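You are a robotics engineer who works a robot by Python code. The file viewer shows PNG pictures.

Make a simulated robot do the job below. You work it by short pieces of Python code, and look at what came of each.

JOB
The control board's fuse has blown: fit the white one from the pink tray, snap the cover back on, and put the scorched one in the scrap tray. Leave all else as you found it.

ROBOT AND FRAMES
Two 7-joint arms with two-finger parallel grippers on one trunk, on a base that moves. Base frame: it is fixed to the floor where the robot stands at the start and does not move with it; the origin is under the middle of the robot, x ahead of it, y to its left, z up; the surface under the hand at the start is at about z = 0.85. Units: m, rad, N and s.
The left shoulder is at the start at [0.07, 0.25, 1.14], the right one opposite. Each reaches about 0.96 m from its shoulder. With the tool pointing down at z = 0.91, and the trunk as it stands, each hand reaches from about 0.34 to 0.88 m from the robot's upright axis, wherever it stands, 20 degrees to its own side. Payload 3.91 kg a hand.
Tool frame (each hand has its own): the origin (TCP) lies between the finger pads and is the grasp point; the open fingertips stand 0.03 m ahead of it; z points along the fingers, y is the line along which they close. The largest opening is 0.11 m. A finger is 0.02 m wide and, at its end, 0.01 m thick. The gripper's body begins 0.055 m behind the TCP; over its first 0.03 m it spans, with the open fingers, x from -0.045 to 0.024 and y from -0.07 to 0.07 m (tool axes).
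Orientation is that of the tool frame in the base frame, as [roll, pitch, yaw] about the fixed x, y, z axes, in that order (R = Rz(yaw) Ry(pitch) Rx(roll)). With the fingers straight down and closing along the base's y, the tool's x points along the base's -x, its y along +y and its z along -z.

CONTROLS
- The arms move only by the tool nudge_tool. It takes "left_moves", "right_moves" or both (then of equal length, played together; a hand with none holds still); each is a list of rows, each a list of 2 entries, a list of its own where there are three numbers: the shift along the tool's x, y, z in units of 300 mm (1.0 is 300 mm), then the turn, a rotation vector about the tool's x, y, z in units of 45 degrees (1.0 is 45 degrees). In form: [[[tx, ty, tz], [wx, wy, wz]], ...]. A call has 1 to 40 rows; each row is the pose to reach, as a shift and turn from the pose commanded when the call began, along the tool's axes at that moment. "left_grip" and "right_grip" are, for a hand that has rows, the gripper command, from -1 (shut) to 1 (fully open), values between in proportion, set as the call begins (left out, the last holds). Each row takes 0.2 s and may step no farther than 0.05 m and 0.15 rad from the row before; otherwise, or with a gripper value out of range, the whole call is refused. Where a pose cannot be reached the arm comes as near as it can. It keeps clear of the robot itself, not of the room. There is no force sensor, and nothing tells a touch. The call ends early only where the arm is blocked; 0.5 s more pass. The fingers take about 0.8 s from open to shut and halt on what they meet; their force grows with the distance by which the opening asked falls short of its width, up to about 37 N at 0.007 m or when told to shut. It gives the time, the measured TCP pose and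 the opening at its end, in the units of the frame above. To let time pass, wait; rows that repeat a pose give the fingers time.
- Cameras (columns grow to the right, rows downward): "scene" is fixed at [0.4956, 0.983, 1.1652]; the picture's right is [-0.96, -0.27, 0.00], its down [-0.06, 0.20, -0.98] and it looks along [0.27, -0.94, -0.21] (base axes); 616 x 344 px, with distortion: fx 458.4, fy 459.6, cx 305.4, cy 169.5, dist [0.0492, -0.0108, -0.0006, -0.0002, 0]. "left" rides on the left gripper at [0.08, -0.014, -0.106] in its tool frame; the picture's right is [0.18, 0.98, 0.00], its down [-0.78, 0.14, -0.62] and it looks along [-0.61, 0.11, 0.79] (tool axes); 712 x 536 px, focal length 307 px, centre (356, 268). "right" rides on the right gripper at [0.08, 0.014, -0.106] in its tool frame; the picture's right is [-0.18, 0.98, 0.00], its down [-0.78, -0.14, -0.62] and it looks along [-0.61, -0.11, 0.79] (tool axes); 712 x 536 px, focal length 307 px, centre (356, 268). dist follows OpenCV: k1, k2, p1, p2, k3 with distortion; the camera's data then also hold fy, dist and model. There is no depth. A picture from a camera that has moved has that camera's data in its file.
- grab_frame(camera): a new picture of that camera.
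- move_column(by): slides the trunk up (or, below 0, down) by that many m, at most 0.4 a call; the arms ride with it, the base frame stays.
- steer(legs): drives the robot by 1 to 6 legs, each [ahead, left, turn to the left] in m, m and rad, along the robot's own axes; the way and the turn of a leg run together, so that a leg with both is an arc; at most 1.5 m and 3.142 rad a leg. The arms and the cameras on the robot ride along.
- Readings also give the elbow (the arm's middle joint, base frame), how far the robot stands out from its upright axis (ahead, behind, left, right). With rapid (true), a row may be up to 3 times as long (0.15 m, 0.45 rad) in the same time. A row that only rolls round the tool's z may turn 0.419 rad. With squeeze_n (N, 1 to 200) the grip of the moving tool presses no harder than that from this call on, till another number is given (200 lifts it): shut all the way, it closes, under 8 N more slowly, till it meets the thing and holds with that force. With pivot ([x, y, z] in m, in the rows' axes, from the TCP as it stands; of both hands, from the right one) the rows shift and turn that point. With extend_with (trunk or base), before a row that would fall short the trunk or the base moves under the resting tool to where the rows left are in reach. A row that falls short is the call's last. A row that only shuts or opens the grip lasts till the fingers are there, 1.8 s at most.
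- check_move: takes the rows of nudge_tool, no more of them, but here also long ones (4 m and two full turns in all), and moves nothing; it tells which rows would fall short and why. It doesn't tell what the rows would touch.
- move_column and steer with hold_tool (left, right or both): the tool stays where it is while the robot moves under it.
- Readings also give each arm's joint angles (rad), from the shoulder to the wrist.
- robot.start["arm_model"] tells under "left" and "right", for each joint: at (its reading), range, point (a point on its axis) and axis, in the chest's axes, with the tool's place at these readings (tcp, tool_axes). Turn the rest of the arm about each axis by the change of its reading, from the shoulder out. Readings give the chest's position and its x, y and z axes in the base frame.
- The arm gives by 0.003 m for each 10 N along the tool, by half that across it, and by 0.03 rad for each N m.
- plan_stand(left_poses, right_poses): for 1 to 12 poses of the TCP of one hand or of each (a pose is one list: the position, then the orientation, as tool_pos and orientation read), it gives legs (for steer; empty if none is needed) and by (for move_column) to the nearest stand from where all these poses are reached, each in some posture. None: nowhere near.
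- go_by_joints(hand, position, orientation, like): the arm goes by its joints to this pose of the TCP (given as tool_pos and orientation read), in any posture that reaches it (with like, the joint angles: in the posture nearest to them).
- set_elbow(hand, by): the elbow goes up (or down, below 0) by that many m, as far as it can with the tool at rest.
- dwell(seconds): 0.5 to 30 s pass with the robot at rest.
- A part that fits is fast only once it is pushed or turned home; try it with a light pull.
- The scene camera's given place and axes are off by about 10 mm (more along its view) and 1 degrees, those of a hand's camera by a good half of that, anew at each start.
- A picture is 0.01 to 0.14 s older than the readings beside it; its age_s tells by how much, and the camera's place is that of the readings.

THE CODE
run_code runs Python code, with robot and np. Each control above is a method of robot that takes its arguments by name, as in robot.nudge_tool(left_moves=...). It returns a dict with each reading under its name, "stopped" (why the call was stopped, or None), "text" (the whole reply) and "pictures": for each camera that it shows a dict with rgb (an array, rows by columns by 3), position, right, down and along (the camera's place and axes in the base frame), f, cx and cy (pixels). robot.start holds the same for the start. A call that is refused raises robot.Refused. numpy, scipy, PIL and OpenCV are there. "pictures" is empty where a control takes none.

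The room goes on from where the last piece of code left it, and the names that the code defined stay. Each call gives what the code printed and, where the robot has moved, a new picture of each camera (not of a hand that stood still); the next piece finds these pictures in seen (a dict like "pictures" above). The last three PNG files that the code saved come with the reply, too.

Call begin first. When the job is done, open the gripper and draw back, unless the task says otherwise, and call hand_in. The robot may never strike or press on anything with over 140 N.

Request:
begin()

```text
The code runs in /workdir/runs/start0.
clock: 0.0
left_tool_pos: [0.5435, 0.4309, 1.1314]
left_orientation: [-3.141, -0.001, -3.141]
left_finger_gap: 0.1101
left_joint angles: [1.658, 1.136, -1.196, 1.716, 1.679, -2.012, 0.613]
left_elbow: [0.2584, 0.6042, 1.1618]
right_tool_pos: [0.6, -0.0705, 1.0966]
right_orientation: [-3.14, -0.001, -3.14]
right_finger_gap: 0.1099
right_joint angles: [1.562, 0.375, -1.166, 1.566, -1.585, 1.97, -1.957]
right_elbow: [0.45, -0.3799, 1.1449]
trunk travel left (down, up): [-0.575, 0.365]
robot x, y, heading: [-0.0042, 0.0011, -0.003]
stands out: [0.652, 0.29, 0.685, 0.459]
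chest position: [0.0035, 0.0007, 1.1397]
chest axes: [[1.0, 0.0, -0.004], [0.0, 1.0, -0.0013], [0.004, 0.0013, 1.0]]
at 0 s; pictures: scene, right, left
```

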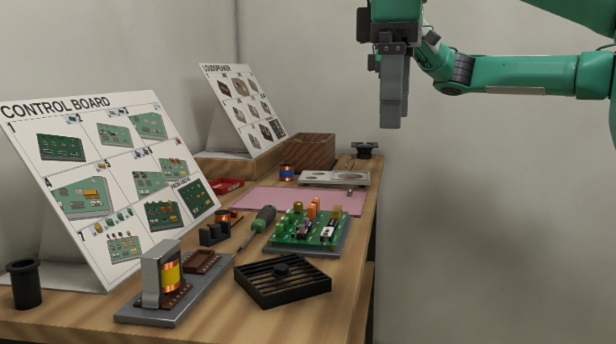

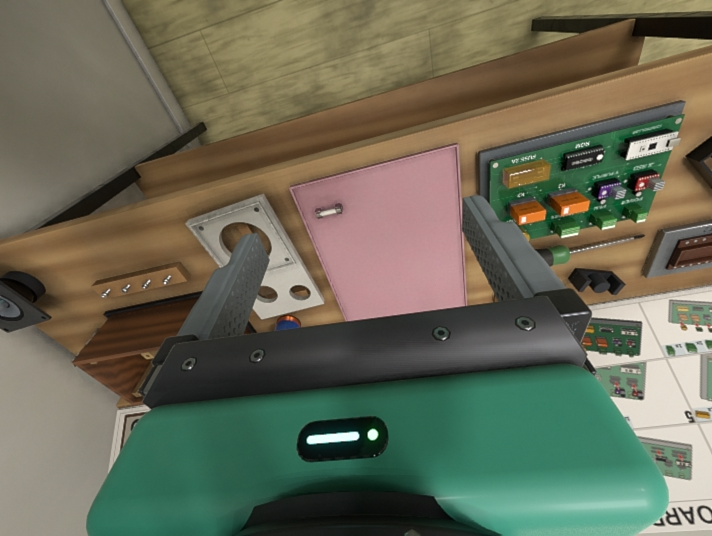

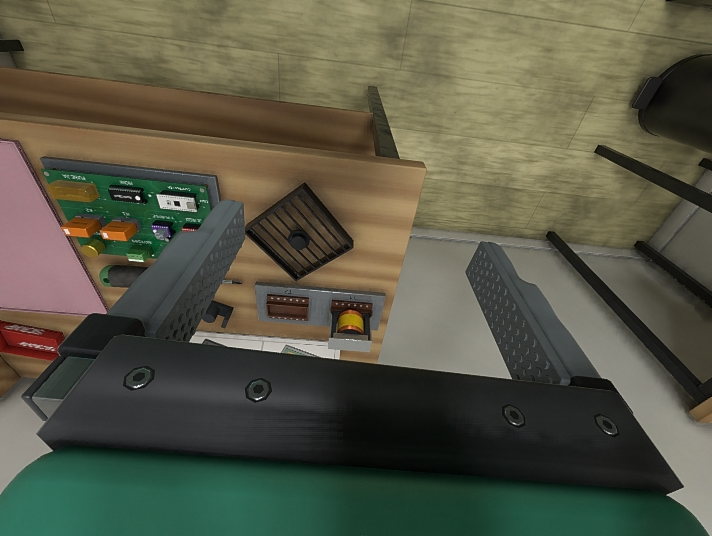

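```python
from PIL import Image
import cv2, json
print(robot.start.keys())
for k,p in robot.start['pictures'].items():
    print(k, {a:(b if a!='rgb' else b.shape) for a,b in p.items()})
def crop(p,box,scale=4,name='c.png'):
    im=Image.fromarray(np.asarray(p['rgb'] if isinstance(p,dict) else p).astype(np.uint8)).crop(box)
    im=im.resize((im.width*scale,im.height*scale),Image.BICUBIC); im.save(name)
P=robot.start['pictures']
crop(P['scene'],(150,120,400,320),4,'a.png')
crop(P['right'],(460,80,712,300),4,'b.png')
crop(P['left'],(0,130,260,380),4,'c.png')
print(robot.start['arm_model'])
```

```text
dict_keys(['stopped', 'text', 'clock', 'left_tool_pos', 'left_orientation', 'left_finger_gap', 'left_joint angles', 'left_elbow', 'right_tool_pos', 'right_orientation', 'right_finger_gap', 'right_joint angles', 'right_elbow', 'trunk travel left (down, up)', 'robot x, y, heading', 'stands out', 'chest position', 'chest axes', 'pictures', 'arm_model'])
scene {'position': array([0.4956, 0.983 , 1.1652]), 'right': array([-0.962 , -0.2731,  0.    ]), 'down': array([-0.0564,  0.1988, -0.9784]), 'along': array([ 0.2672, -0.9412, -0.2067]), 'f': 458.4, 'cx': 305.4, 'cy': 169.5, 'fy': 459.6, 'dist': array([ 0.0492, -0.0108, -0.0006, -0.0002,  0.    ]), 'model': 'radial', 'age_s': 0.052, 'rgb': (344, 616, 3)}
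right {'position': array([ 0.5212, -0.0558,  1.2031]), 'right': array([ 0.1778,  0.9841, -0.0014]), 'down': array([ 0.7764, -0.1394,  0.6145]), 'along': array([ 0.6045, -0.1104, -0.7888]), 'f': 306.7, 'cx': 356.0, 'cy': 268.0, 'age_s': 0.041, 'rgb': (536, 712, 3)}
left {'position': array([0.462 , 0.4161, 1.2389]), 'right': array([-1.777e-01,  9.841e-01, -9.000e-04]), 'down': array([0.7763, 0.1408, 0.6146]), 'along': array([ 0.6049,  0.1085, -0.7889]), 'f': 306.7, 'cx': 356.0, 'cy': 268.0, 'age_s': 0.055, 'rgb': (536, 712, 3)}
{'left': {'at': [1.65841, 1.13656, -1.19573, 1.71618, 1.6797, -2.01167, 0.61174], 'range': [[-1.15192, 2.96706], [-0.40143, 2.56563], [-2.56563, 2.56563], [0.03491, 2.51327], [-2.86234, 2.86234], [-2.00713, 2.00713], [-3.00197, 3.00197]], 'point': [[0.0654, 0.173, 0.0008], [0.0654, 0.2486, 0.0009], [0.1157, 0.3574, 0.0057], [0.2491, 0.6036, 0.0256], [0.3471, 0.5589, 0.0787], [0.5328, 0.4283, 0.1872], [0.5331, 0.4284, 0.1322]], 'axis': [[0.0, -1.0, -0.0013], [-0.0916, -0.0013, 0.9958], [-0.4189, -0.9071, -0.0397], [0.4161, -0.153, -0.8964], [-0.7379, 0.5193, -0.4311], [-0.5735, -0.8192, -0.0052], [-0.0069, -0.0015, 1.0]], 'slides': [False, False, False, False, False, False, False], 'tcp': [0.5341, 0.4286, -0.0028], 'tool_axes': [[-1.0, -0.001, -0.0069], [-0.001, 1.0, 0.0015], [0.0069, 0.0015, -1.0]]}, 'right': {'at': [1.56259, 0.37542, -1.16605, 1.56521, -1.58441, 1.97117, -1.95651], 'range': [[-1.15192, 2.96706], [-0.40143, 2.56563], [-2.56563, 2.56563], [0.03491, 2.51327], [-2.86234, 2.86234], [-2.00713, 2.00713], [-3.00197, 3.00197]], 'point': [[0.0654, -0.1758, 0.0004], [0.0654, -0.2514, 0.0003], [0.177, -0.2954, -0.0002], [0.4443, -0.381, 0.0064], [0.5036, -0.2875, 0.0529], [0.5901, -0.0729, 0.1519], [0.5905, -0.0729, 0.0969]], 'axis': [[0.0, -1.0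, -0.0013], [-0.0041, 0.0013, -1.0], [0.9304, -0.3666, -0.0043], [-0.1406, -0.3676, 0.9193], [0.3438, 0.8526, 0.3935], [-0.9265, 0.3764, -0.0059], [0.007, 0.0015, -1.0]], 'slides': [False, False, False, False, False, False, False], 'tcp': [0.5914, -0.0727, -0.0381], 'tool_axes': [[-1.0, 0.0001, -0.007], [0.0001, 1.0, 0.0015], [0.007, 0.0015, -1.0]]}}
at 0 s; pictures: a.png, b.png, c.png
```

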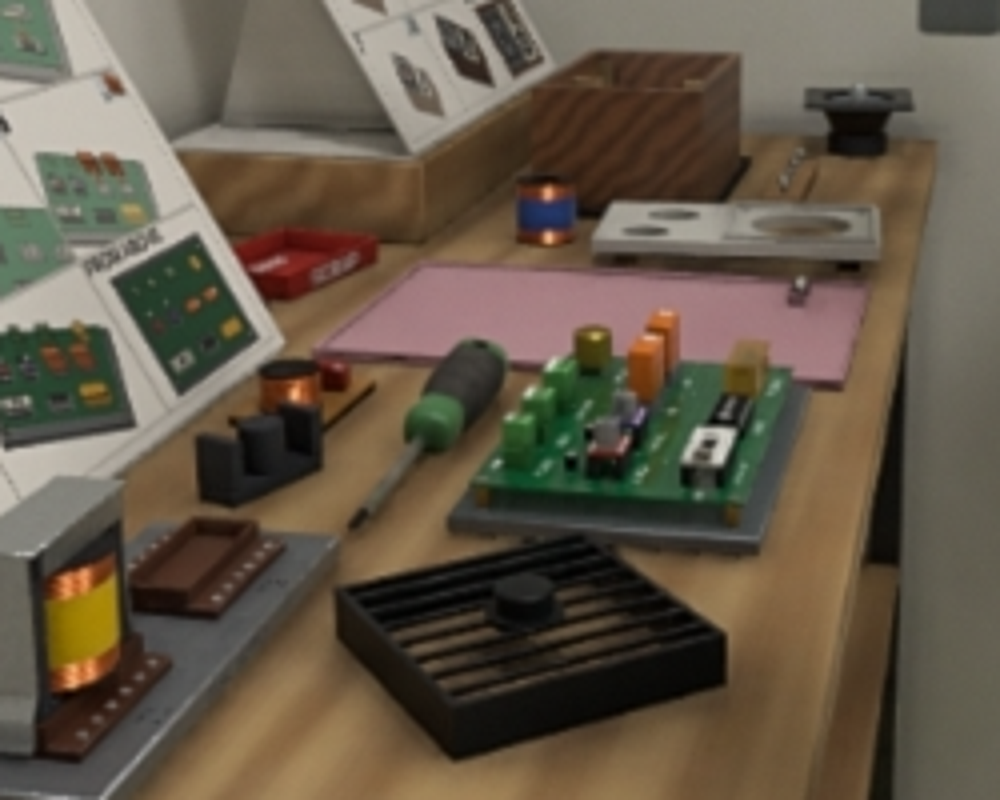

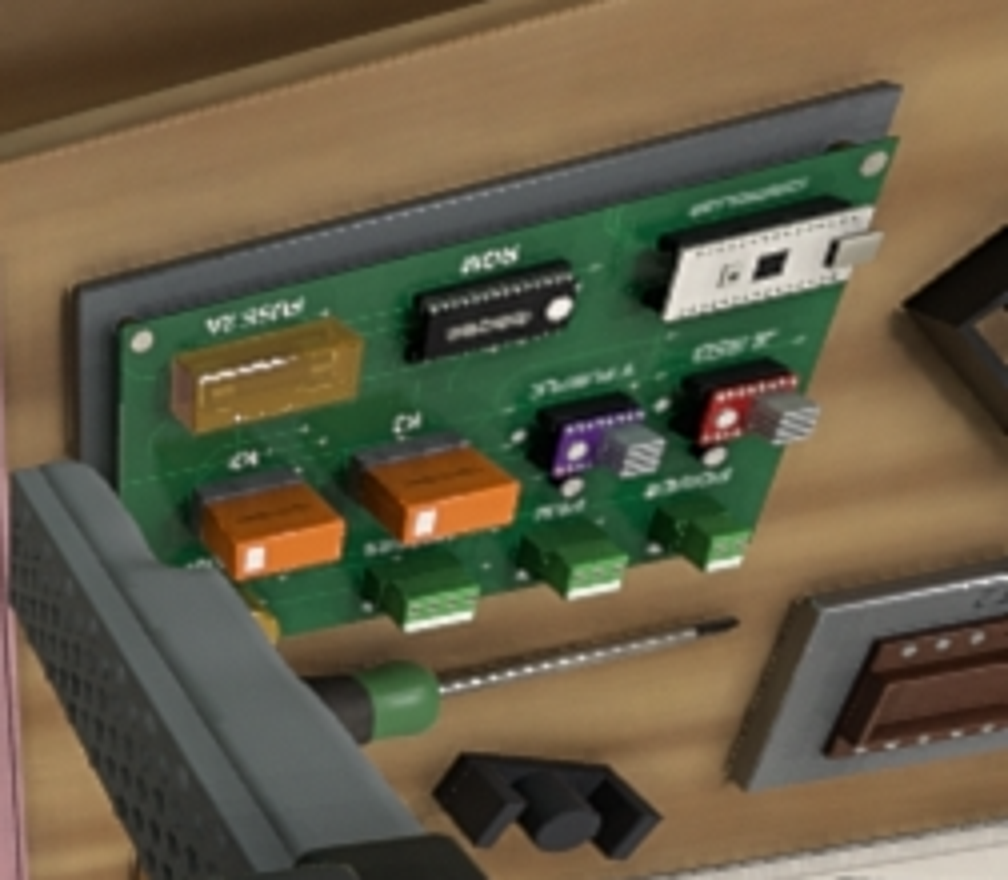

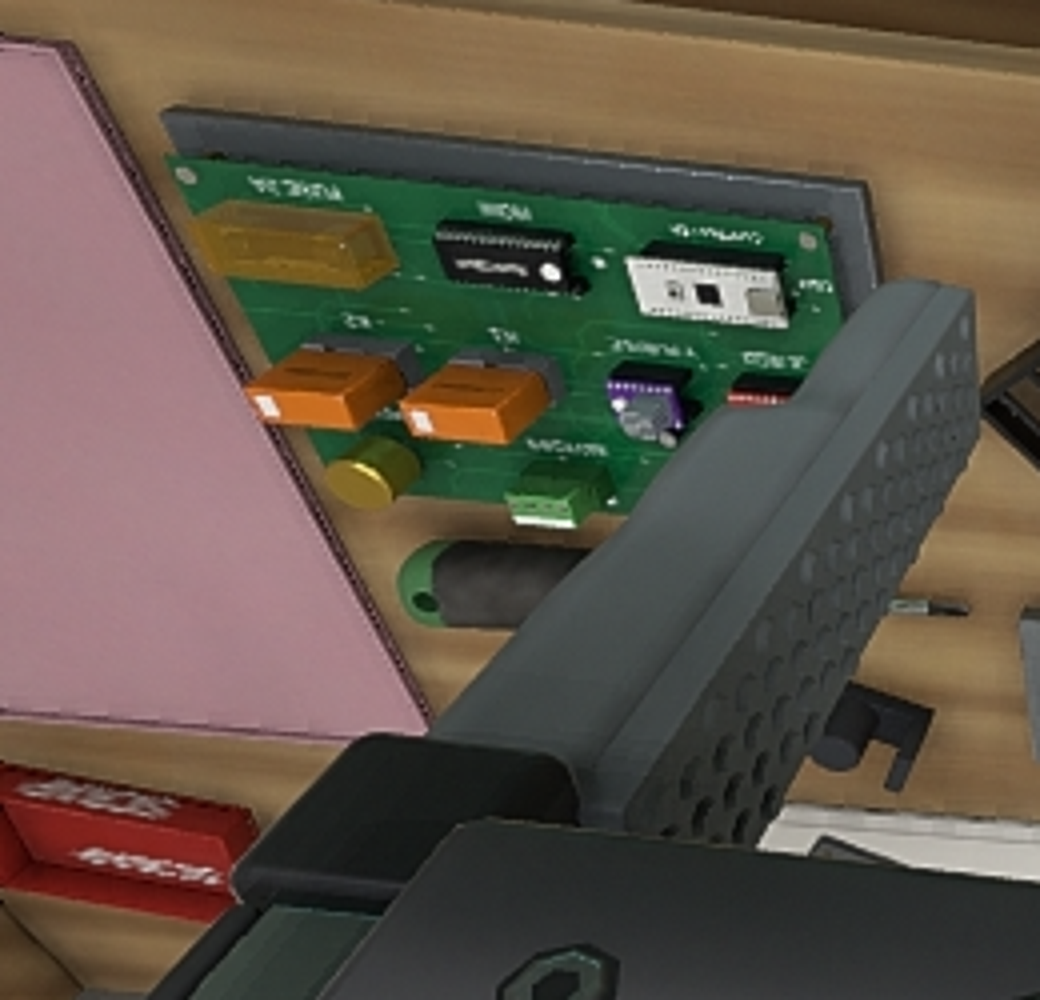

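```python
from scipy.spatial.transform import Rotation as Rot
def ray(p,u,v):
    if 'dist' in p:
        K=np.array([[p['f'],0,p['cx']],[0,p['fy'],p['cy']],[0,0,1]])
        x,y=cv2.undistortPoints(np.array([[[u,v]]],float),K,np.array(p['dist']))[0,0]
    else:
        x,y=(u-p['cx'])/p['f'],(v-p['cy'])/p['f']
    d=np.array(p['right'])*x+np.array(p['down'])*y+np.array(p['along'])
    return np.array(p['position']),d/np.linalg.norm(d)
def onz(p,u,v,z):
    o,d=ray(p,u,v); return o+d*(z-o[2])/d[2]
def tri(obs):
    A=np.zeros((3,3));b=np.zeros(3);rs=[]
    for p,u,v in obs:
        o,d=ray(p,u,v);M=np.eye(3)-np.outer(d,d);A+=M;b+=M@o;rs.append((o,M))
    X=np.linalg.solve(A,b)
    return X,[round(float(np.linalg.norm(M@(X-o))),4) for o,M in rs]
def proj(p,X):
    d=np.array(X)-np.array(p['position'])
    z=d@p['along'];x=d@p['right']/z;y=d@p['down']/z
    if 'dist' in p:
        k=p['dist'];r2=x*x+y*y;s=1+k[0]*r2+k[1]*r2*r2
        return np.array([p['cx']+p['f']*x*s,p['cy']+p['fy']*y*s])
    return np.array([p['cx']+p['f']*x,p['cy']+p['f']*y])
np.set_printoptions(precision=4,suppress=True)
R_,L_,S_=P['right'],P['left'],P['scene']
print('screw1',tri([(R_,460+141/4,80+341/4),(L_,186/4,130+176/4)]))
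print('screw2',tri([(R_,460+875/4,80+163/4),(L_,809/4,130+241/4)]))
print('rom dot',tri([(R_,460+560/4,80+309/4),(L_,551/4,130+272/4)]))
print('K2 white',tri([(R_,460+254/4,80+558/4),(L_,266/4,130+405/4)]))
print('cover',tri([(R_,460+275/4,80+385/4),(L_,290/4,130+255/4),(S_,150+747/4,120+350/4)]))
print('fuse',tri([(R_,329,211),(S_,150+798/4,120+290/4)]),onz(R_,329,211,0.857))
print('tray',[onz(R_,u,v,0.853) for u,v in [(290,187),(458,144)]], onz(L_,430/4,130+740/4,0.853))
print('scrap',onz(L_,30,340,0.86),onz(S_,150+300/4,120+255/4,0.865))
crop(P['right'],(290,180,370,240),10,'a.png')
crop(P['scene'],(0,80,230,300),4,'b.png')
```

```text
screw1 (array([0.6634, 0.071 , 0.875 ]), [0.0019, 0.0019])
screw2 (array([0.6535, 0.2515, 0.8686]), [0.0031, 0.0031])
rom dot (array([0.6727, 0.1759, 0.8805]), [0.0028, 0.0028])
K2 white (array([0.7189, 0.0955, 0.9071]), [0.0038, 0.0038])
cover (array([0.677 , 0.1026, 0.8921]), [0.0049, 0.0035, 0.0051])
fuse (array([ 0.6899, -0.1192,  0.8693]), [0.0039, 0.0039]) [ 0.6916 -0.1214  0.857 ]
tray [array([ 0.6542, -0.1609,  0.853 ]), array([0.6392, 0.0364, 0.853 ])] [0.9446 0.0451 0.853 ]
scrap [ 1.0365 -0.1163  0.86  ] [ 1.0452 -0.1408  0.865 ]
at 0 s; pictures: a.png, b.png
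```

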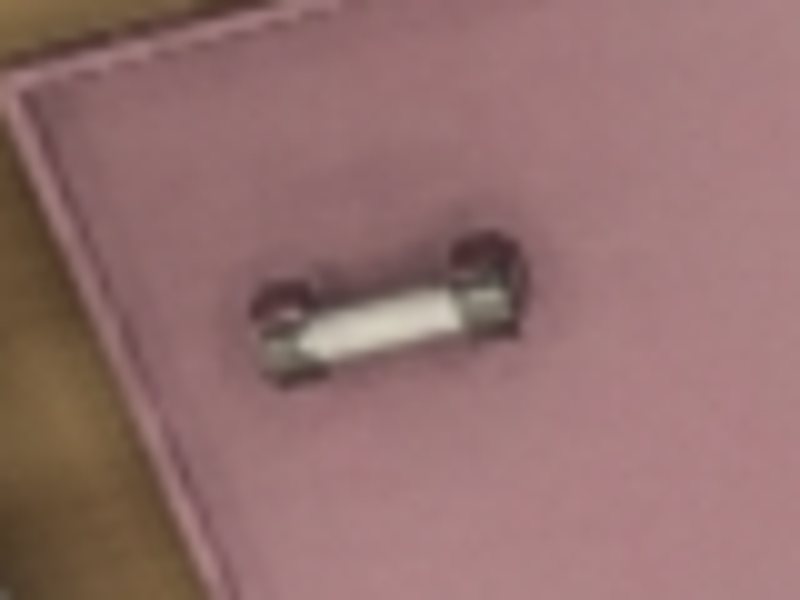

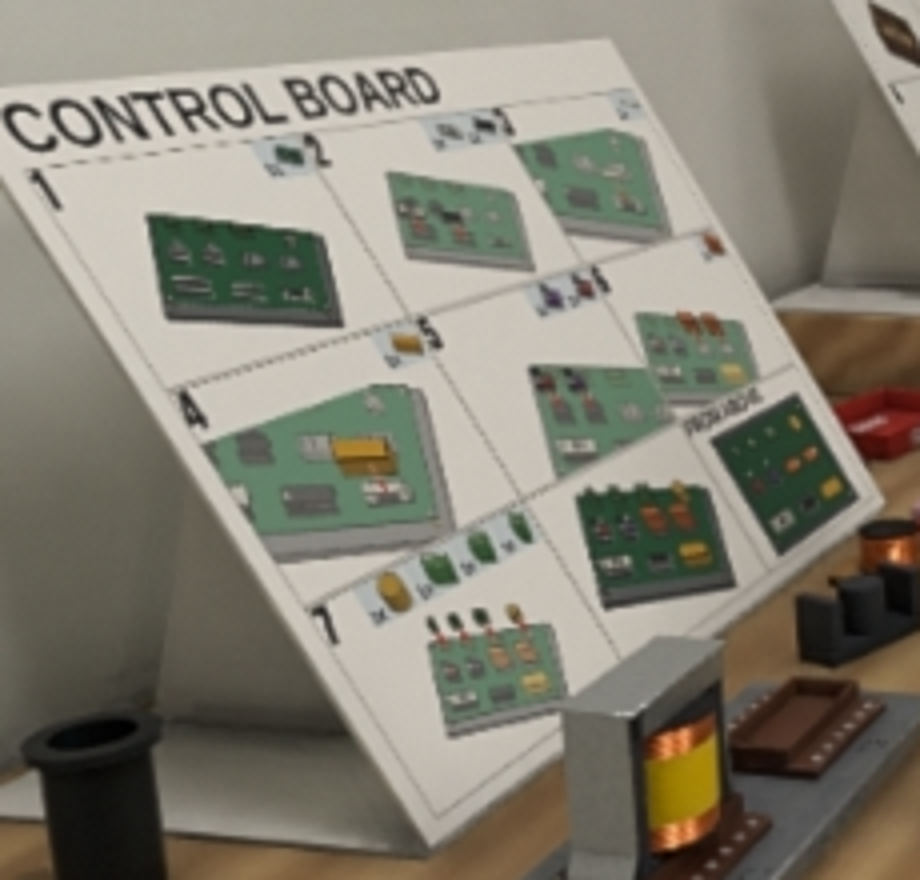

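```python
last=robot.start
def pose(h,r=None):
    r=r or last
    return np.array(r[h+'_tool_pos']),Rot.from_euler('xyz',r[h+'_orientation'])
def Rdown(yaw_deg,tilt=0,lean=0):
    # yaw 0: start orientation. tilt about tool y, lean about tool x
    return Rot.from_euler('z',yaw_deg,degrees=True)*Rot.from_euler('xyz',[np.pi,0,np.pi])*Rot.from_euler('y',tilt,degrees=True)*Rot.from_euler('x',lean,degrees=True)
def rows_to(h,p,R,step=0.03,astep=0.1,minrows=1):
    p0,R0=pose(h)
    d=R0.inv().apply(np.array(p)-p0); w=(R0.inv()*R).as_rotvec()
    n=int(max(minrows,np.ceil(np.linalg.norm(d)/step),np.ceil(np.linalg.norm(w)/astep)))
    return [[(d*i/n/0.3).tolist(),(w*i/n/(np.pi/4)).tolist()] for i in range(1,n+1)]
def show(h):
    p,R=pose(h); print(h,'pos',p,'rpy',np.array(last[h+'_orientation']),'gap',last[h+'_finger_gap'],'stopped',last['stopped'],'t',last['clock'])
def go(h,p,R=None,step=0.03,astep=0.1,grip=None,quiet=False,**kw):
    global last
    if R is None: R=pose(h)[1]
    a={h+'_moves':rows_to(h,p,R,step,astep)}
    if grip is not None: a[h+'_grip']=grip
    last=robot.nudge_tool(**a,**kw)
    if not quiet or last['stopped']: show(h)
    return last
def rel(h,d,n=None,step=0.01,grip=None,hold=0,quiet=False,**kw):
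    global last
    p0,R0=pose(h); d=R0.inv().apply(np.array(d,float))
    n=n or int(max(1,np.ceil(np.linalg.norm(d)/step)))
    rows=[[(d*i/n/0.3).tolist(),[0,0,0]] for i in range(1,n+1)]
    rows+= [rows[-1]]*hold
    a={h+'_moves':rows}
    if grip is not None: a[h+'_grip']=grip
    last=robot.nudge_tool(**a,**kw)
    if not quiet or last['stopped']: show(h)
    return last
def g(w): return float(np.clip(w/0.11*2-1,-1,1))
shots=[]
def snap(cam):
    r=robot.grab_frame(camera=cam)
    p=dict(r['pictures'][cam]); p['cam']=cam
    if cam!='scene':
        rr=r if cam+'_tool_pos' in r else last
        p['tp'],p['tR']=pose(cam,rr)
    shots.append(p); return p
rows=rows_to('right',[0.675,0.10,1.03],Rdown(-90))
print(robot.check_move(right_moves=rows)['text'])
go('right',[0.675,0.10,1.03],Rdown(-90))
print(last['text'])
r=robot.grab_frame(camera='right'); print(r.keys(), r['text'])
p=snap('right')
```

```text
every row is in reach
right pos [0.6731 0.099  1.0306] rpy [3.138 0.002 1.571] gap 0.1099 stopped None t 4.3
clock: 4.3
left_tool_pos: [0.5438, 0.4309, 1.1317]
left_orientation: [-3.141, -0.001, -3.141]
left_finger_gap: 0.1101
left_joint angles: [1.653, 1.136, -1.194, 1.717, 1.679, -2.011, 0.614]
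left_elbow: [0.2563, 0.6031, 1.1627]
right_tool_pos: [0.6731, 0.099, 1.0306]
right_orientation: [3.138, 0.002, 1.571]
right_finger_gap: 0.1099
right_joint angles: [1.689, -0.042, -1.538, 1.002, -1.494, 1.655, -0.522]
right_elbow: [0.466, -0.2125, 1.1911]
right joints allow a turn about the tool's z of: [3.491, -2.443]
trunk travel left (down, up): [-0.575, 0.365]
robot x, y, heading: [-0.0042, 0.0011, -0.003]
stands out: [0.742, 0.29, 0.685, 0.31]
chest position: [0.0044, 0.001, 1.141]
chest axes: [[1.0, 0.0, -0.0042], [0.0, 1.0, -0.0019], [0.0042, 0.0019, 1.0]]
dict_keys(['stopped', 'text', 'taken', 'pictures']) taken
at 4 s; pictures: scene, right
```

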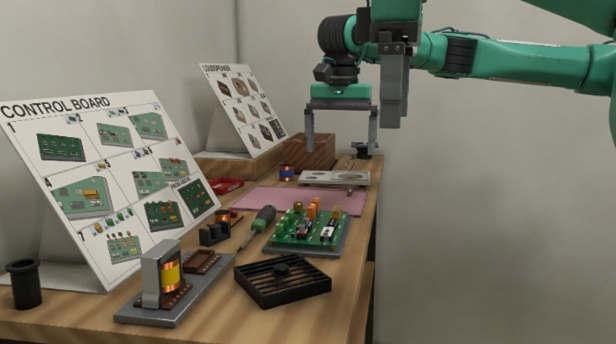

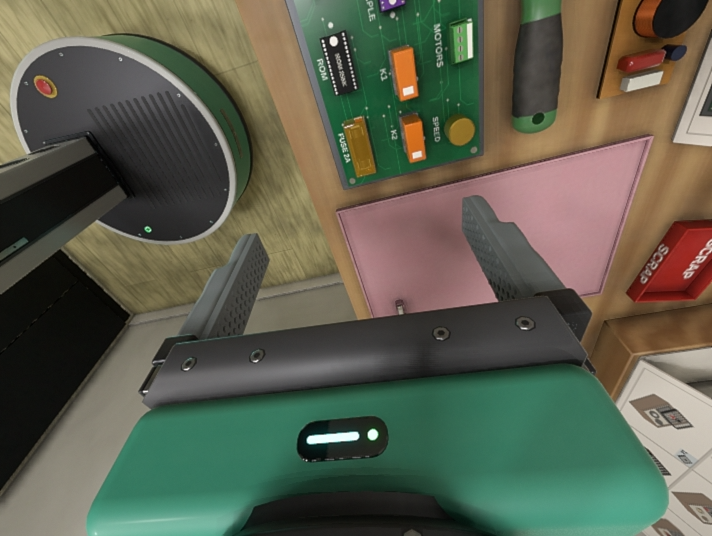

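```python
e=lambda R:R.as_euler('xyz').tolist()
print(robot.plan_stand(right_poses=[[0.675,0.10,0.91]+e(Rdown(-90)),[0.69,-0.12,0.885]+e(Rdown(-90)),[1.04,-0.13,0.90]+e(Rdown(-90))])['text'])
last=robot.steer(legs=[[0.21,0,0]],hold_tool='right')
print(last['text'])
```

```text
legs: [[0.375, 0.0, 0.0]]
by: 0.0
clock: 9.0
left_tool_pos: [0.7521, 0.4309, 1.1312]
left_orientation: [-3.141, -0.002, 3.141]
left_finger_gap: 0.1101
left_joint angles: [1.653, 1.136, -1.194, 1.717, 1.679, -2.011, 0.613]
left_elbow: [0.4614, 0.605, 1.1654]
right_tool_pos: [0.6707, 0.0976, 1.0302]
right_orientation: [3.138, 0.002, 1.571]
right_finger_gap: 0.1099
right_joint angles: [1.703, 0.106, -1.494, 1.747, -1.433, 1.635, 0.077]
right_elbow: [0.6722, -0.275, 1.1966]
trunk travel left (down, up): [-0.577, 0.363]
robot x, y, heading: [0.2078, 0.0011, -0.002]
stands out: [0.602, 0.29, 0.685, 0.329]
chest position: [0.211, 0.0025, 1.1413]
chest axes: [[1.0, -0.0008, -0.0043], [0.0007, 1.0, -0.0019], [0.0043, 0.0019, 1.0]]
at 9 s; pictures: scene, left
```

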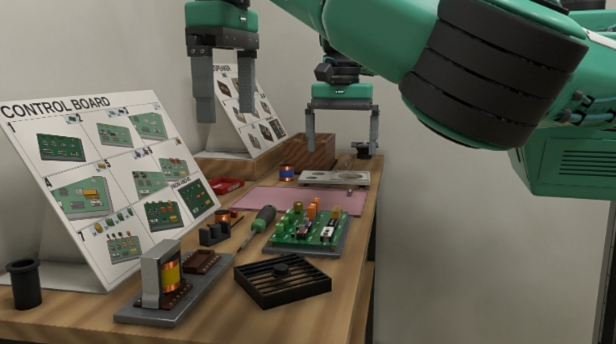

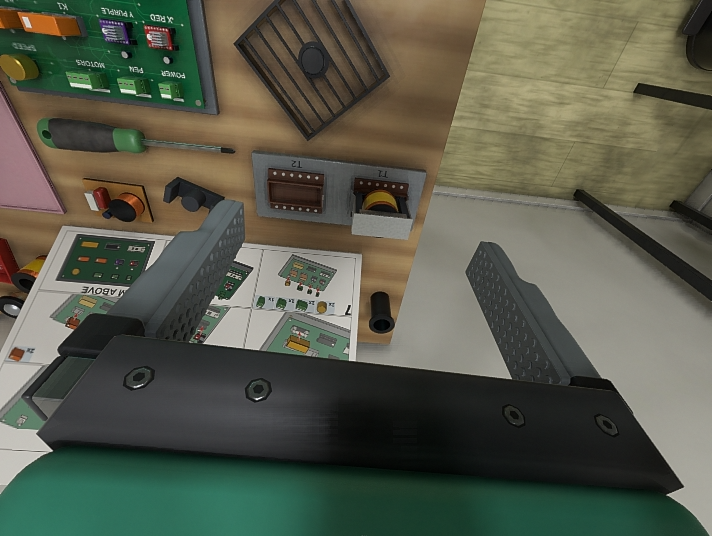

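```python
shots=[]
views=[([0.675,0.10,1.02],Rdown(-90)),([0.675,0.09,0.965],Rdown(-90)),([0.70,0.13,0.98],Rdown(-90)),([0.675,0.10,0.975],Rdown(-50)),([0.675,0.11,0.97],Rdown(0))]
for p_,R__ in views:
    go('right',p_,R__,step=0.025,astep=0.09)
    robot.dwell(seconds=0.5); last=robot.dwell(seconds=0.5)
    snap('right')
for i in (1,3,4): Image.fromarray(shots[i]['rgb']).resize((1424,1072),Image.BICUBIC).save(f's{i}.png')
```

```text
right pos [0.6746 0.1007 1.0208] rpy [3.14  0.002 1.569] gap 0.1099 stopped None t 9.5
right pos [0.675  0.0886 0.9649] rpy [ 3.14  -0.003  1.571] gap 0.1099 stopped None t 11.5
right pos [0.6986 0.1305 0.9779] rpy [-3.135  0.003  1.574] gap 0.1099 stopped None t 13.5
right pos [0.6762 0.1004 0.9756] rpy [-3.139  0.002  2.263] gap 0.1099 stopped None t 16.5
right pos [0.6747 0.1126 0.9719] rpy [ 3.135 -0.007 -3.133] gap 0.1099 stopped None t 19.8
at 21 s; pictures: scene, right, s1.png, s3.png, s4.png
```

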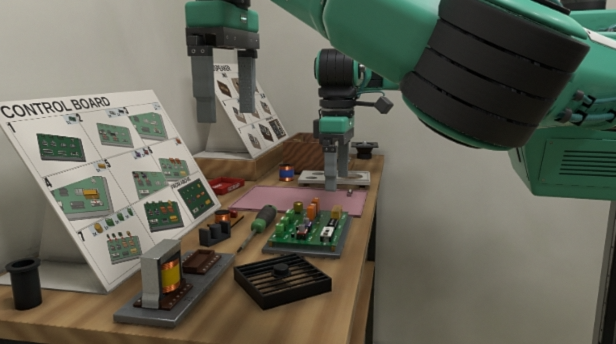

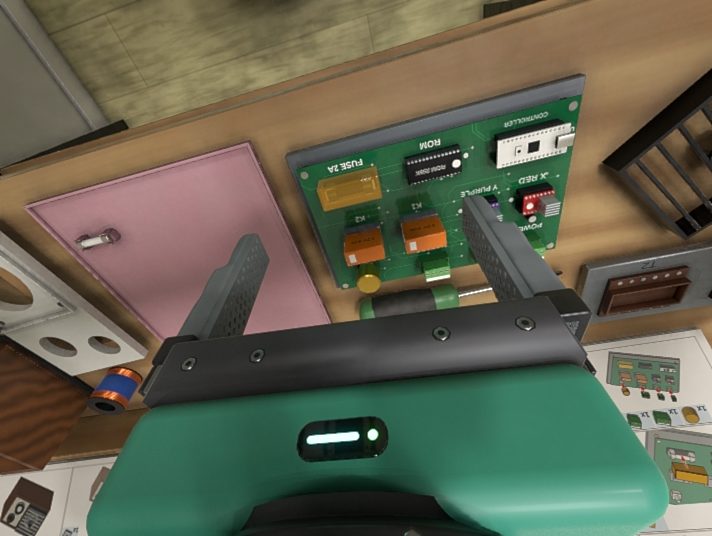

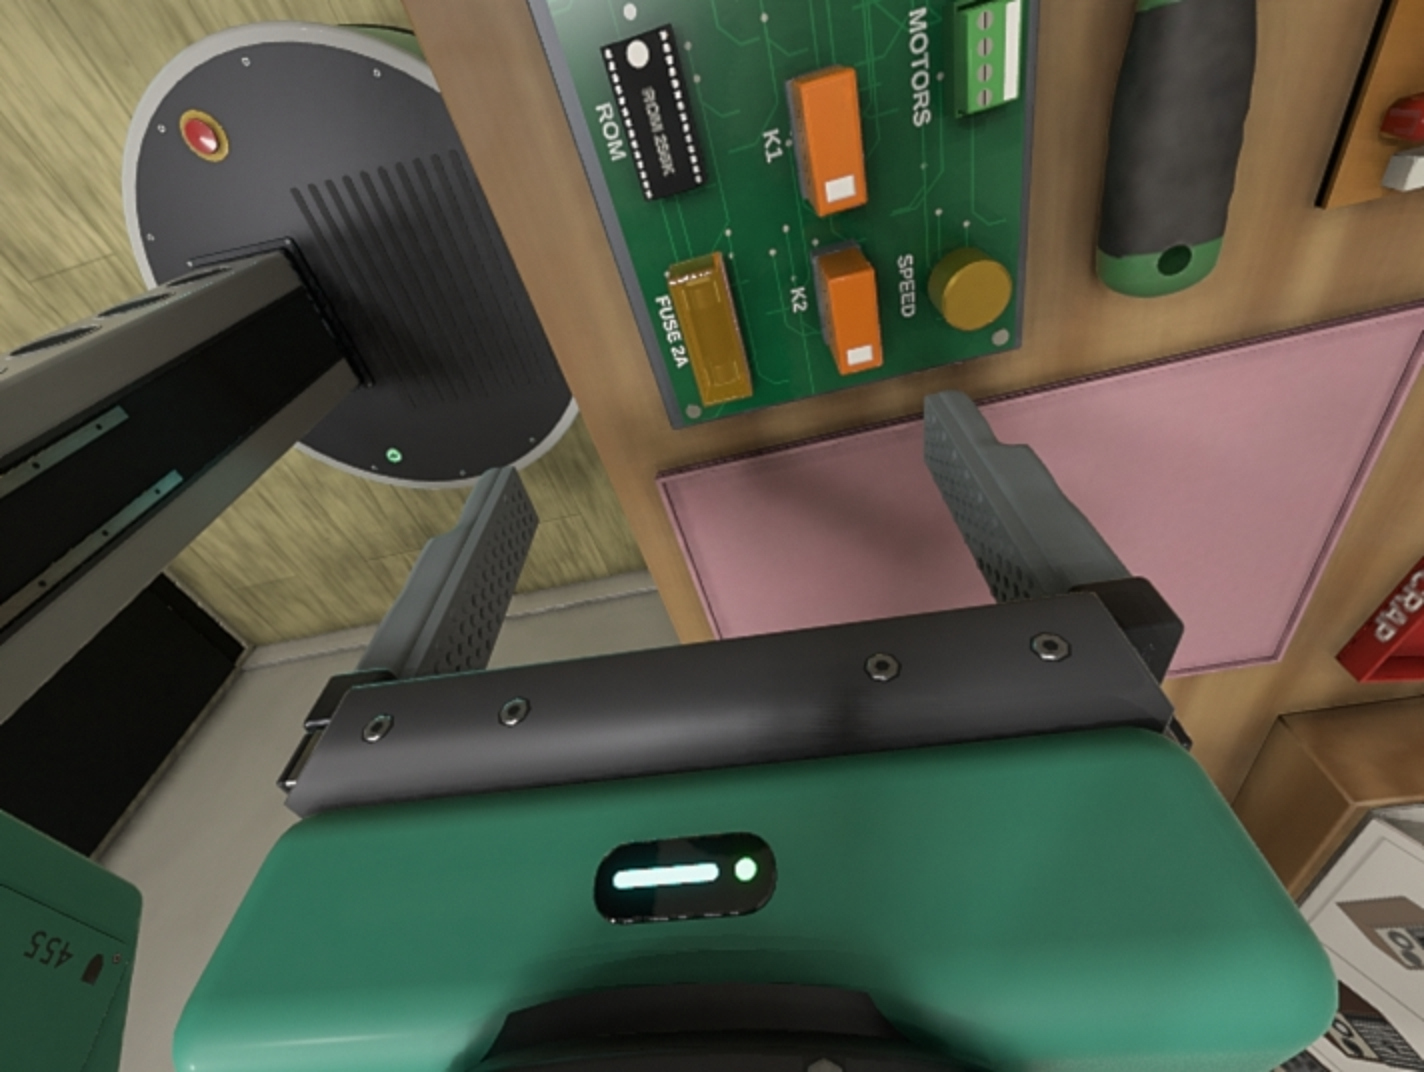

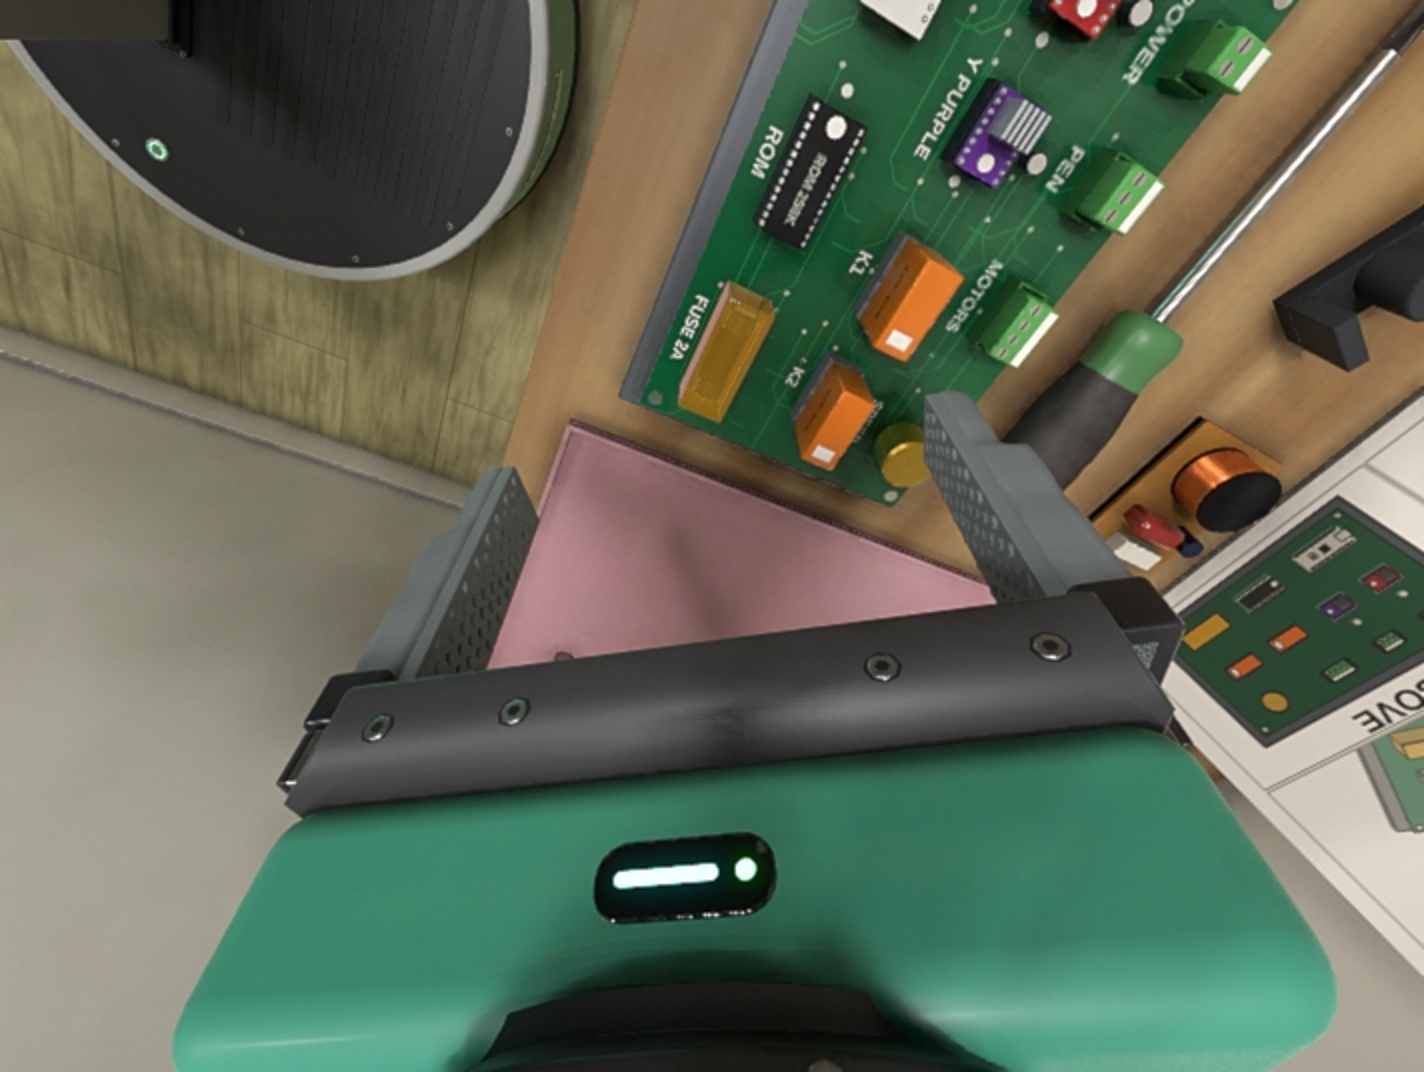

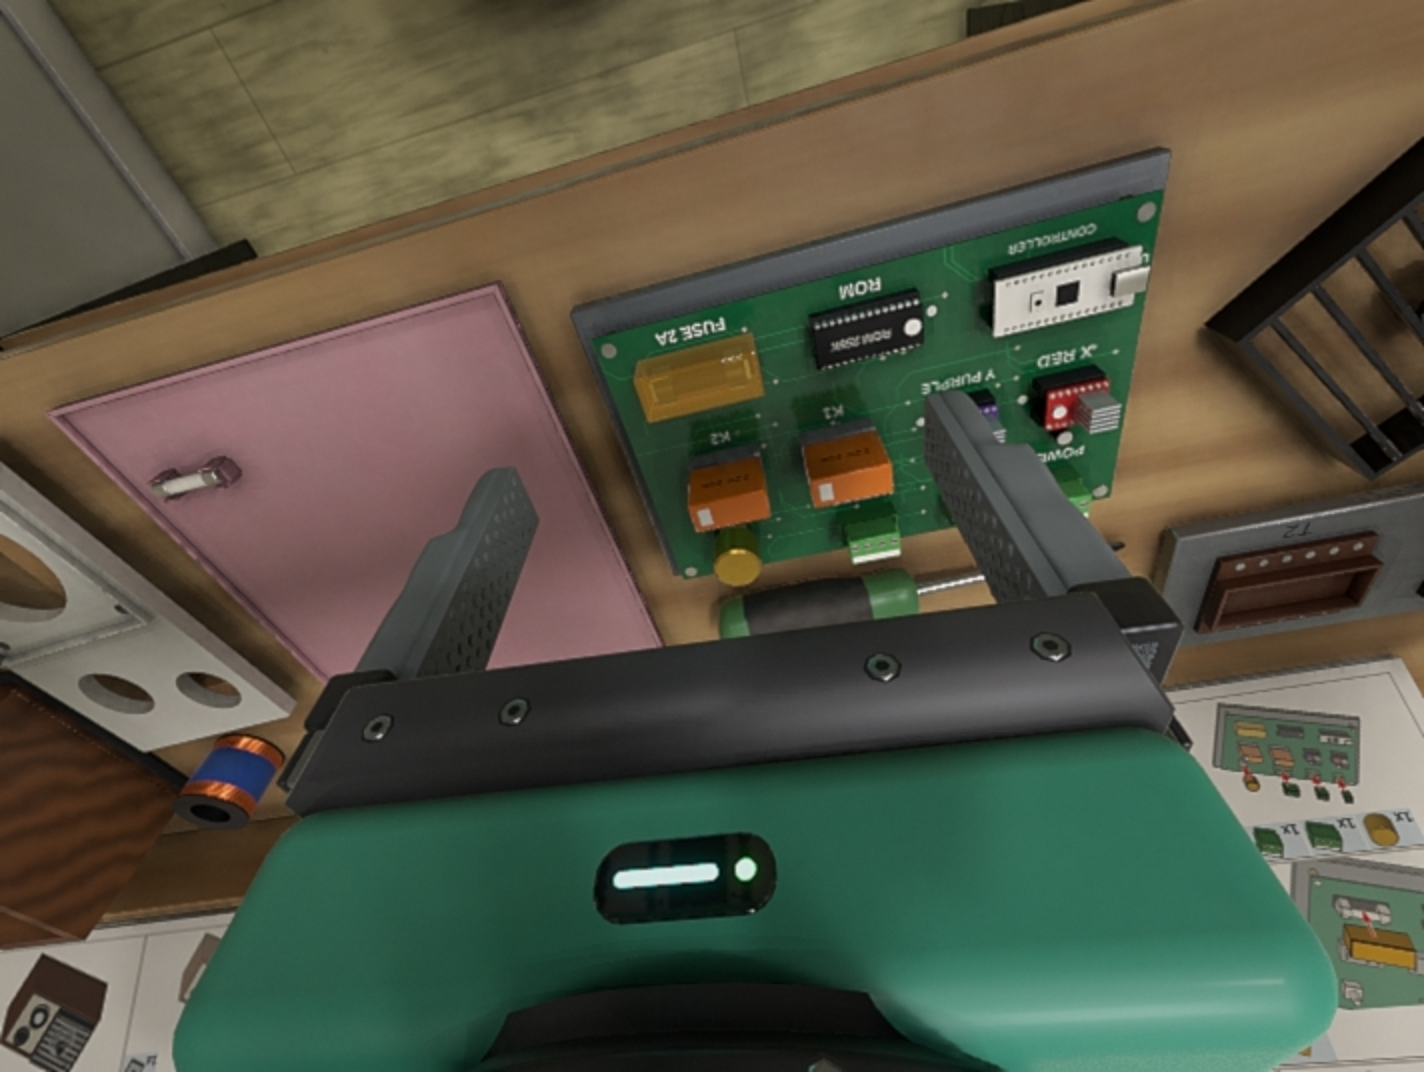

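```python
views=[([0.675,0.10,0.975],Rdown(35)),([0.69,0.11,0.98],Rdown(0,tilt=22)),([0.66,0.11,0.975],Rdown(-45,tilt=-20)),([0.68,0.10,0.98],Rdown(-90,tilt=25)),([0.68,0.10,0.99],Rdown(-90,lean=18)),([0.68,0.10,0.975],Rdown(-125))]
for p_,R__ in views:
    rows=rows_to('right',p_,R__,0.025,0.09)
    c=robot.check_move(right_moves=rows)['text']
    if 'every row' not in c: print(c); continue
    go('right',p_,R__,step=0.025,astep=0.09)
    last=robot.dwell(seconds=0.5); show('right')
    snap('right')
print(len(shots))
W=Image.new('RGB',(712*3,536*2))
for i,s in enumerate(shots[5:11]): W.paste(Image.fromarray(s['rgb']),(712*(i%3),536*(i//3)))
W.save('a.png')
for s in shots[:3]:
    Rc=np.array([s['right'],s['down'],s['along']]).T
    print(s['tR'].inv().apply(s['position']-s['tp']), (s['tR'].inv().as_matrix()@Rc).T)
```

```text
right pos [0.6746 0.0999 0.9742] rpy [-3.139  0.001 -2.533] gap 0.1099 stopped None t 22.6
right pos [0.6747 0.0999 0.9742] rpy [-3.139  0.001 -2.535] gap 0.1099 stopped None t 23.1
right pos [0.6895 0.1095 0.9805] rpy [-3.139 -0.386 -3.137] gap 0.1099 stopped None t 25.1
right pos [0.6894 0.1094 0.9803] rpy [-3.141 -0.382 -3.137] gap 0.1099 stopped None t 25.6
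right pos [0.6611 0.11   0.9762] rpy [-3.141  0.354  2.347] gap 0.1099 stopped None t 28.4
right pos [0.6612 0.11   0.9761] rpy [-3.139  0.352  2.35 ] gap 0.1099 stopped None t 28.9
right pos [0.6806 0.1005 0.9784] rpy [ 3.14  -0.436  1.574] gap 0.1099 stopped None t 31.9
right pos [0.6806 0.1005 0.9784] rpy [ 3.14  -0.436  1.574] gap 0.1099 stopped None t 32.4
right pos [0.6795 0.0973 0.9914] rpy [-2.823 -0.003  1.572] gap 0.1099 stopped None t 33.9
right pos [0.6796 0.0972 0.9913] rpy [-2.825 -0.005  1.572] gap 0.1099 stopped None t 34.4
right pos [0.6813 0.1011 0.9736] rpy [-3.14  -0.003  0.964] gap 0.1099 stopped None t 36.5
right pos [0.6809 0.1008 0.9723] rpy [-3.14  -0.003  0.964] gap 0.1099 stopped None t 37.0
11
[ 0.0791  0.0156 -0.1068] [[-0.178   0.9841  0.0024]
 [-0.775  -0.1387 -0.6165]
 [-0.6063 -0.1115  0.7874]]
[ 0.0805  0.0151 -0.1062] [[-0.178   0.9841  0.001 ]
 [-0.7759 -0.1398 -0.6151]
 [-0.6052 -0.1102  0.7884]]
[ 0.08    0.0158 -0.1071] [[-0.18    0.9836  0.0033]
 [-0.776  -0.14   -0.6151]
 [-0.6045 -0.1132  0.7885]]
at 37 s; pictures: scene, right
```

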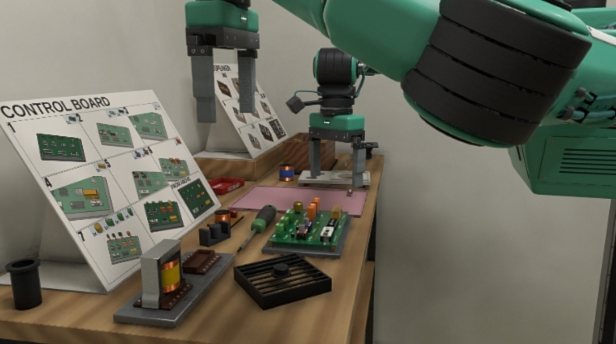

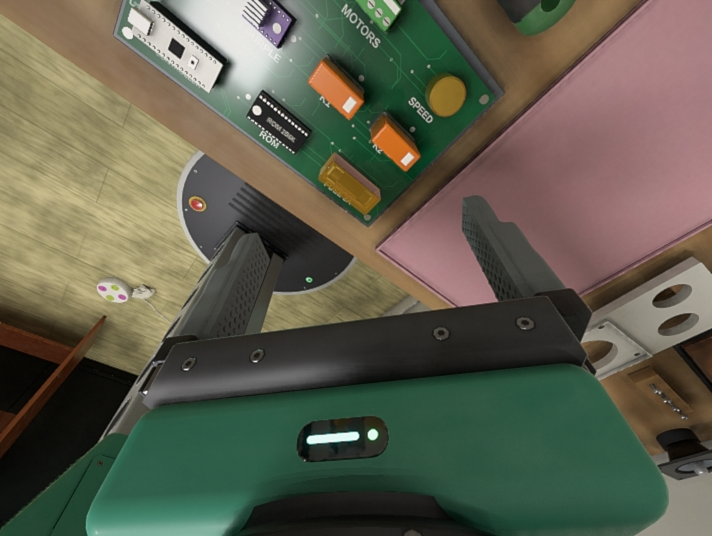

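```python
from scipy.optimize import least_squares
man={'s1':{1:(694,411),3:(655,398),4:(608,351)},'s3':{1:(1000,337),3:(890,496),4:(690,572)},'rom':{1:(638,54),3:(836,127),4:(913,327)},
'k1':{1:(840,188),3:(898,340),4:(826,491)},'k2':{1:(859,354),3:(823,453),4:(705,517)},'dot':{1:(629,11),3:(847,90),4:(932,311)},
'red':{3:(1086,6),4:(1060,412)},'s4':{3:(1281,4),4:(1100,491)}}
X0={}
for k,v in man.items():
    X0[k],r=tri([(shots[i],u/2-.25,w/2-.25) for i,(u,w) in v.items()]); print(k,X0[k],r)
X0['s2']=onz(shots[4],1146/2,211/2,X0['s1'][2])
X0['pur']=onz(shots[3],986/2,163/2,X0['red'][2])
def blob(img,uv,rad=9):
    u,v=int(round(uv[0])),int(round(uv[1]))
    if u<rad or v<rad or u>=img.shape[1]-rad or v>=img.shape[0]-rad: return None
    pa=img[v-rad:v+rad+1,u-rad:u+rad+1].astype(float).min(axis=2)
    pa=cv2.resize(pa,None,fx=4,fy=4,interpolation=cv2.INTER_CUBIC)
    sm=cv2.GaussianBlur(pa,(0,0),4)
    yy,xx=np.mgrid[:pa.shape[0],:pa.shape[1]]; c=(pa.shape[0]-1)/2
    w=sm*np.exp(-((xx-c)**2+(yy-c)**2)/(2*30**2))
    iy,ix=np.unravel_index(np.argmax(w),w.shape)
    th=(sm[iy,ix]+np.percentile(pa,30))/2
    n,lab=cv2.connectedComponents((pa>th).astype(np.uint8))
    if lab[iy,ix]==0: return None
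    m=lab==lab[iy,ix]
    if m[0].any() or m[-1].any() or m[:,0].any() or m[:,-1].any(): return None
    return np.array([(xx[m].mean()+.5)/4-.5+u-rad,(yy[m].mean()+.5)/4-.5+v-rad])
obs=[]
for i,s in enumerate(shots):
    for k,X in X0.items():
        b=blob(s['rgb'],proj(s,X),rad=11)
        if b is not None: obs.append((i,k,b))
print(len(obs))
from PIL import ImageDraw
W=Image.new('RGB',(500*4,300*3))
for i,s in enumerate(shots):
    im=Image.fromarray(s['rgb']).copy(); d=ImageDraw.Draw(im)
    for j,k,b in obs:
        if j==i: d.ellipse([b[0]-1,b[1]-1,b[0]+1,b[1]+1],fill='red')
    W.paste(im.crop((130,0,630,300)),(500*(i%4),300*(i//4)))
W.save('m1.png')
```

```text
s1 [0.6661 0.0772 0.8771] [0.0016, 0.0005, 0.002]
s3 [0.7673 0.0853 0.8771] [0.0017, 0.0006, 0.0021]
rom [0.6721 0.1751 0.8864] [0.002, 0.0008, 0.0023]
k1 [0.7144 0.1422 0.9081] [0.002, 0.0008, 0.0025]
k2 [0.7174 0.1012 0.9086] [0.0018, 0.0007, 0.0022]
dot [0.6713 0.1835 0.8776] [0.0018, 0.0009, 0.0022]
red [0.7085 0.2245 0.8896] [0.0016, 0.0016]
s4 [0.7559 0.2531 0.8754] [0.0023, 0.0023]
76
at 37 s; pictures: m1.png
```

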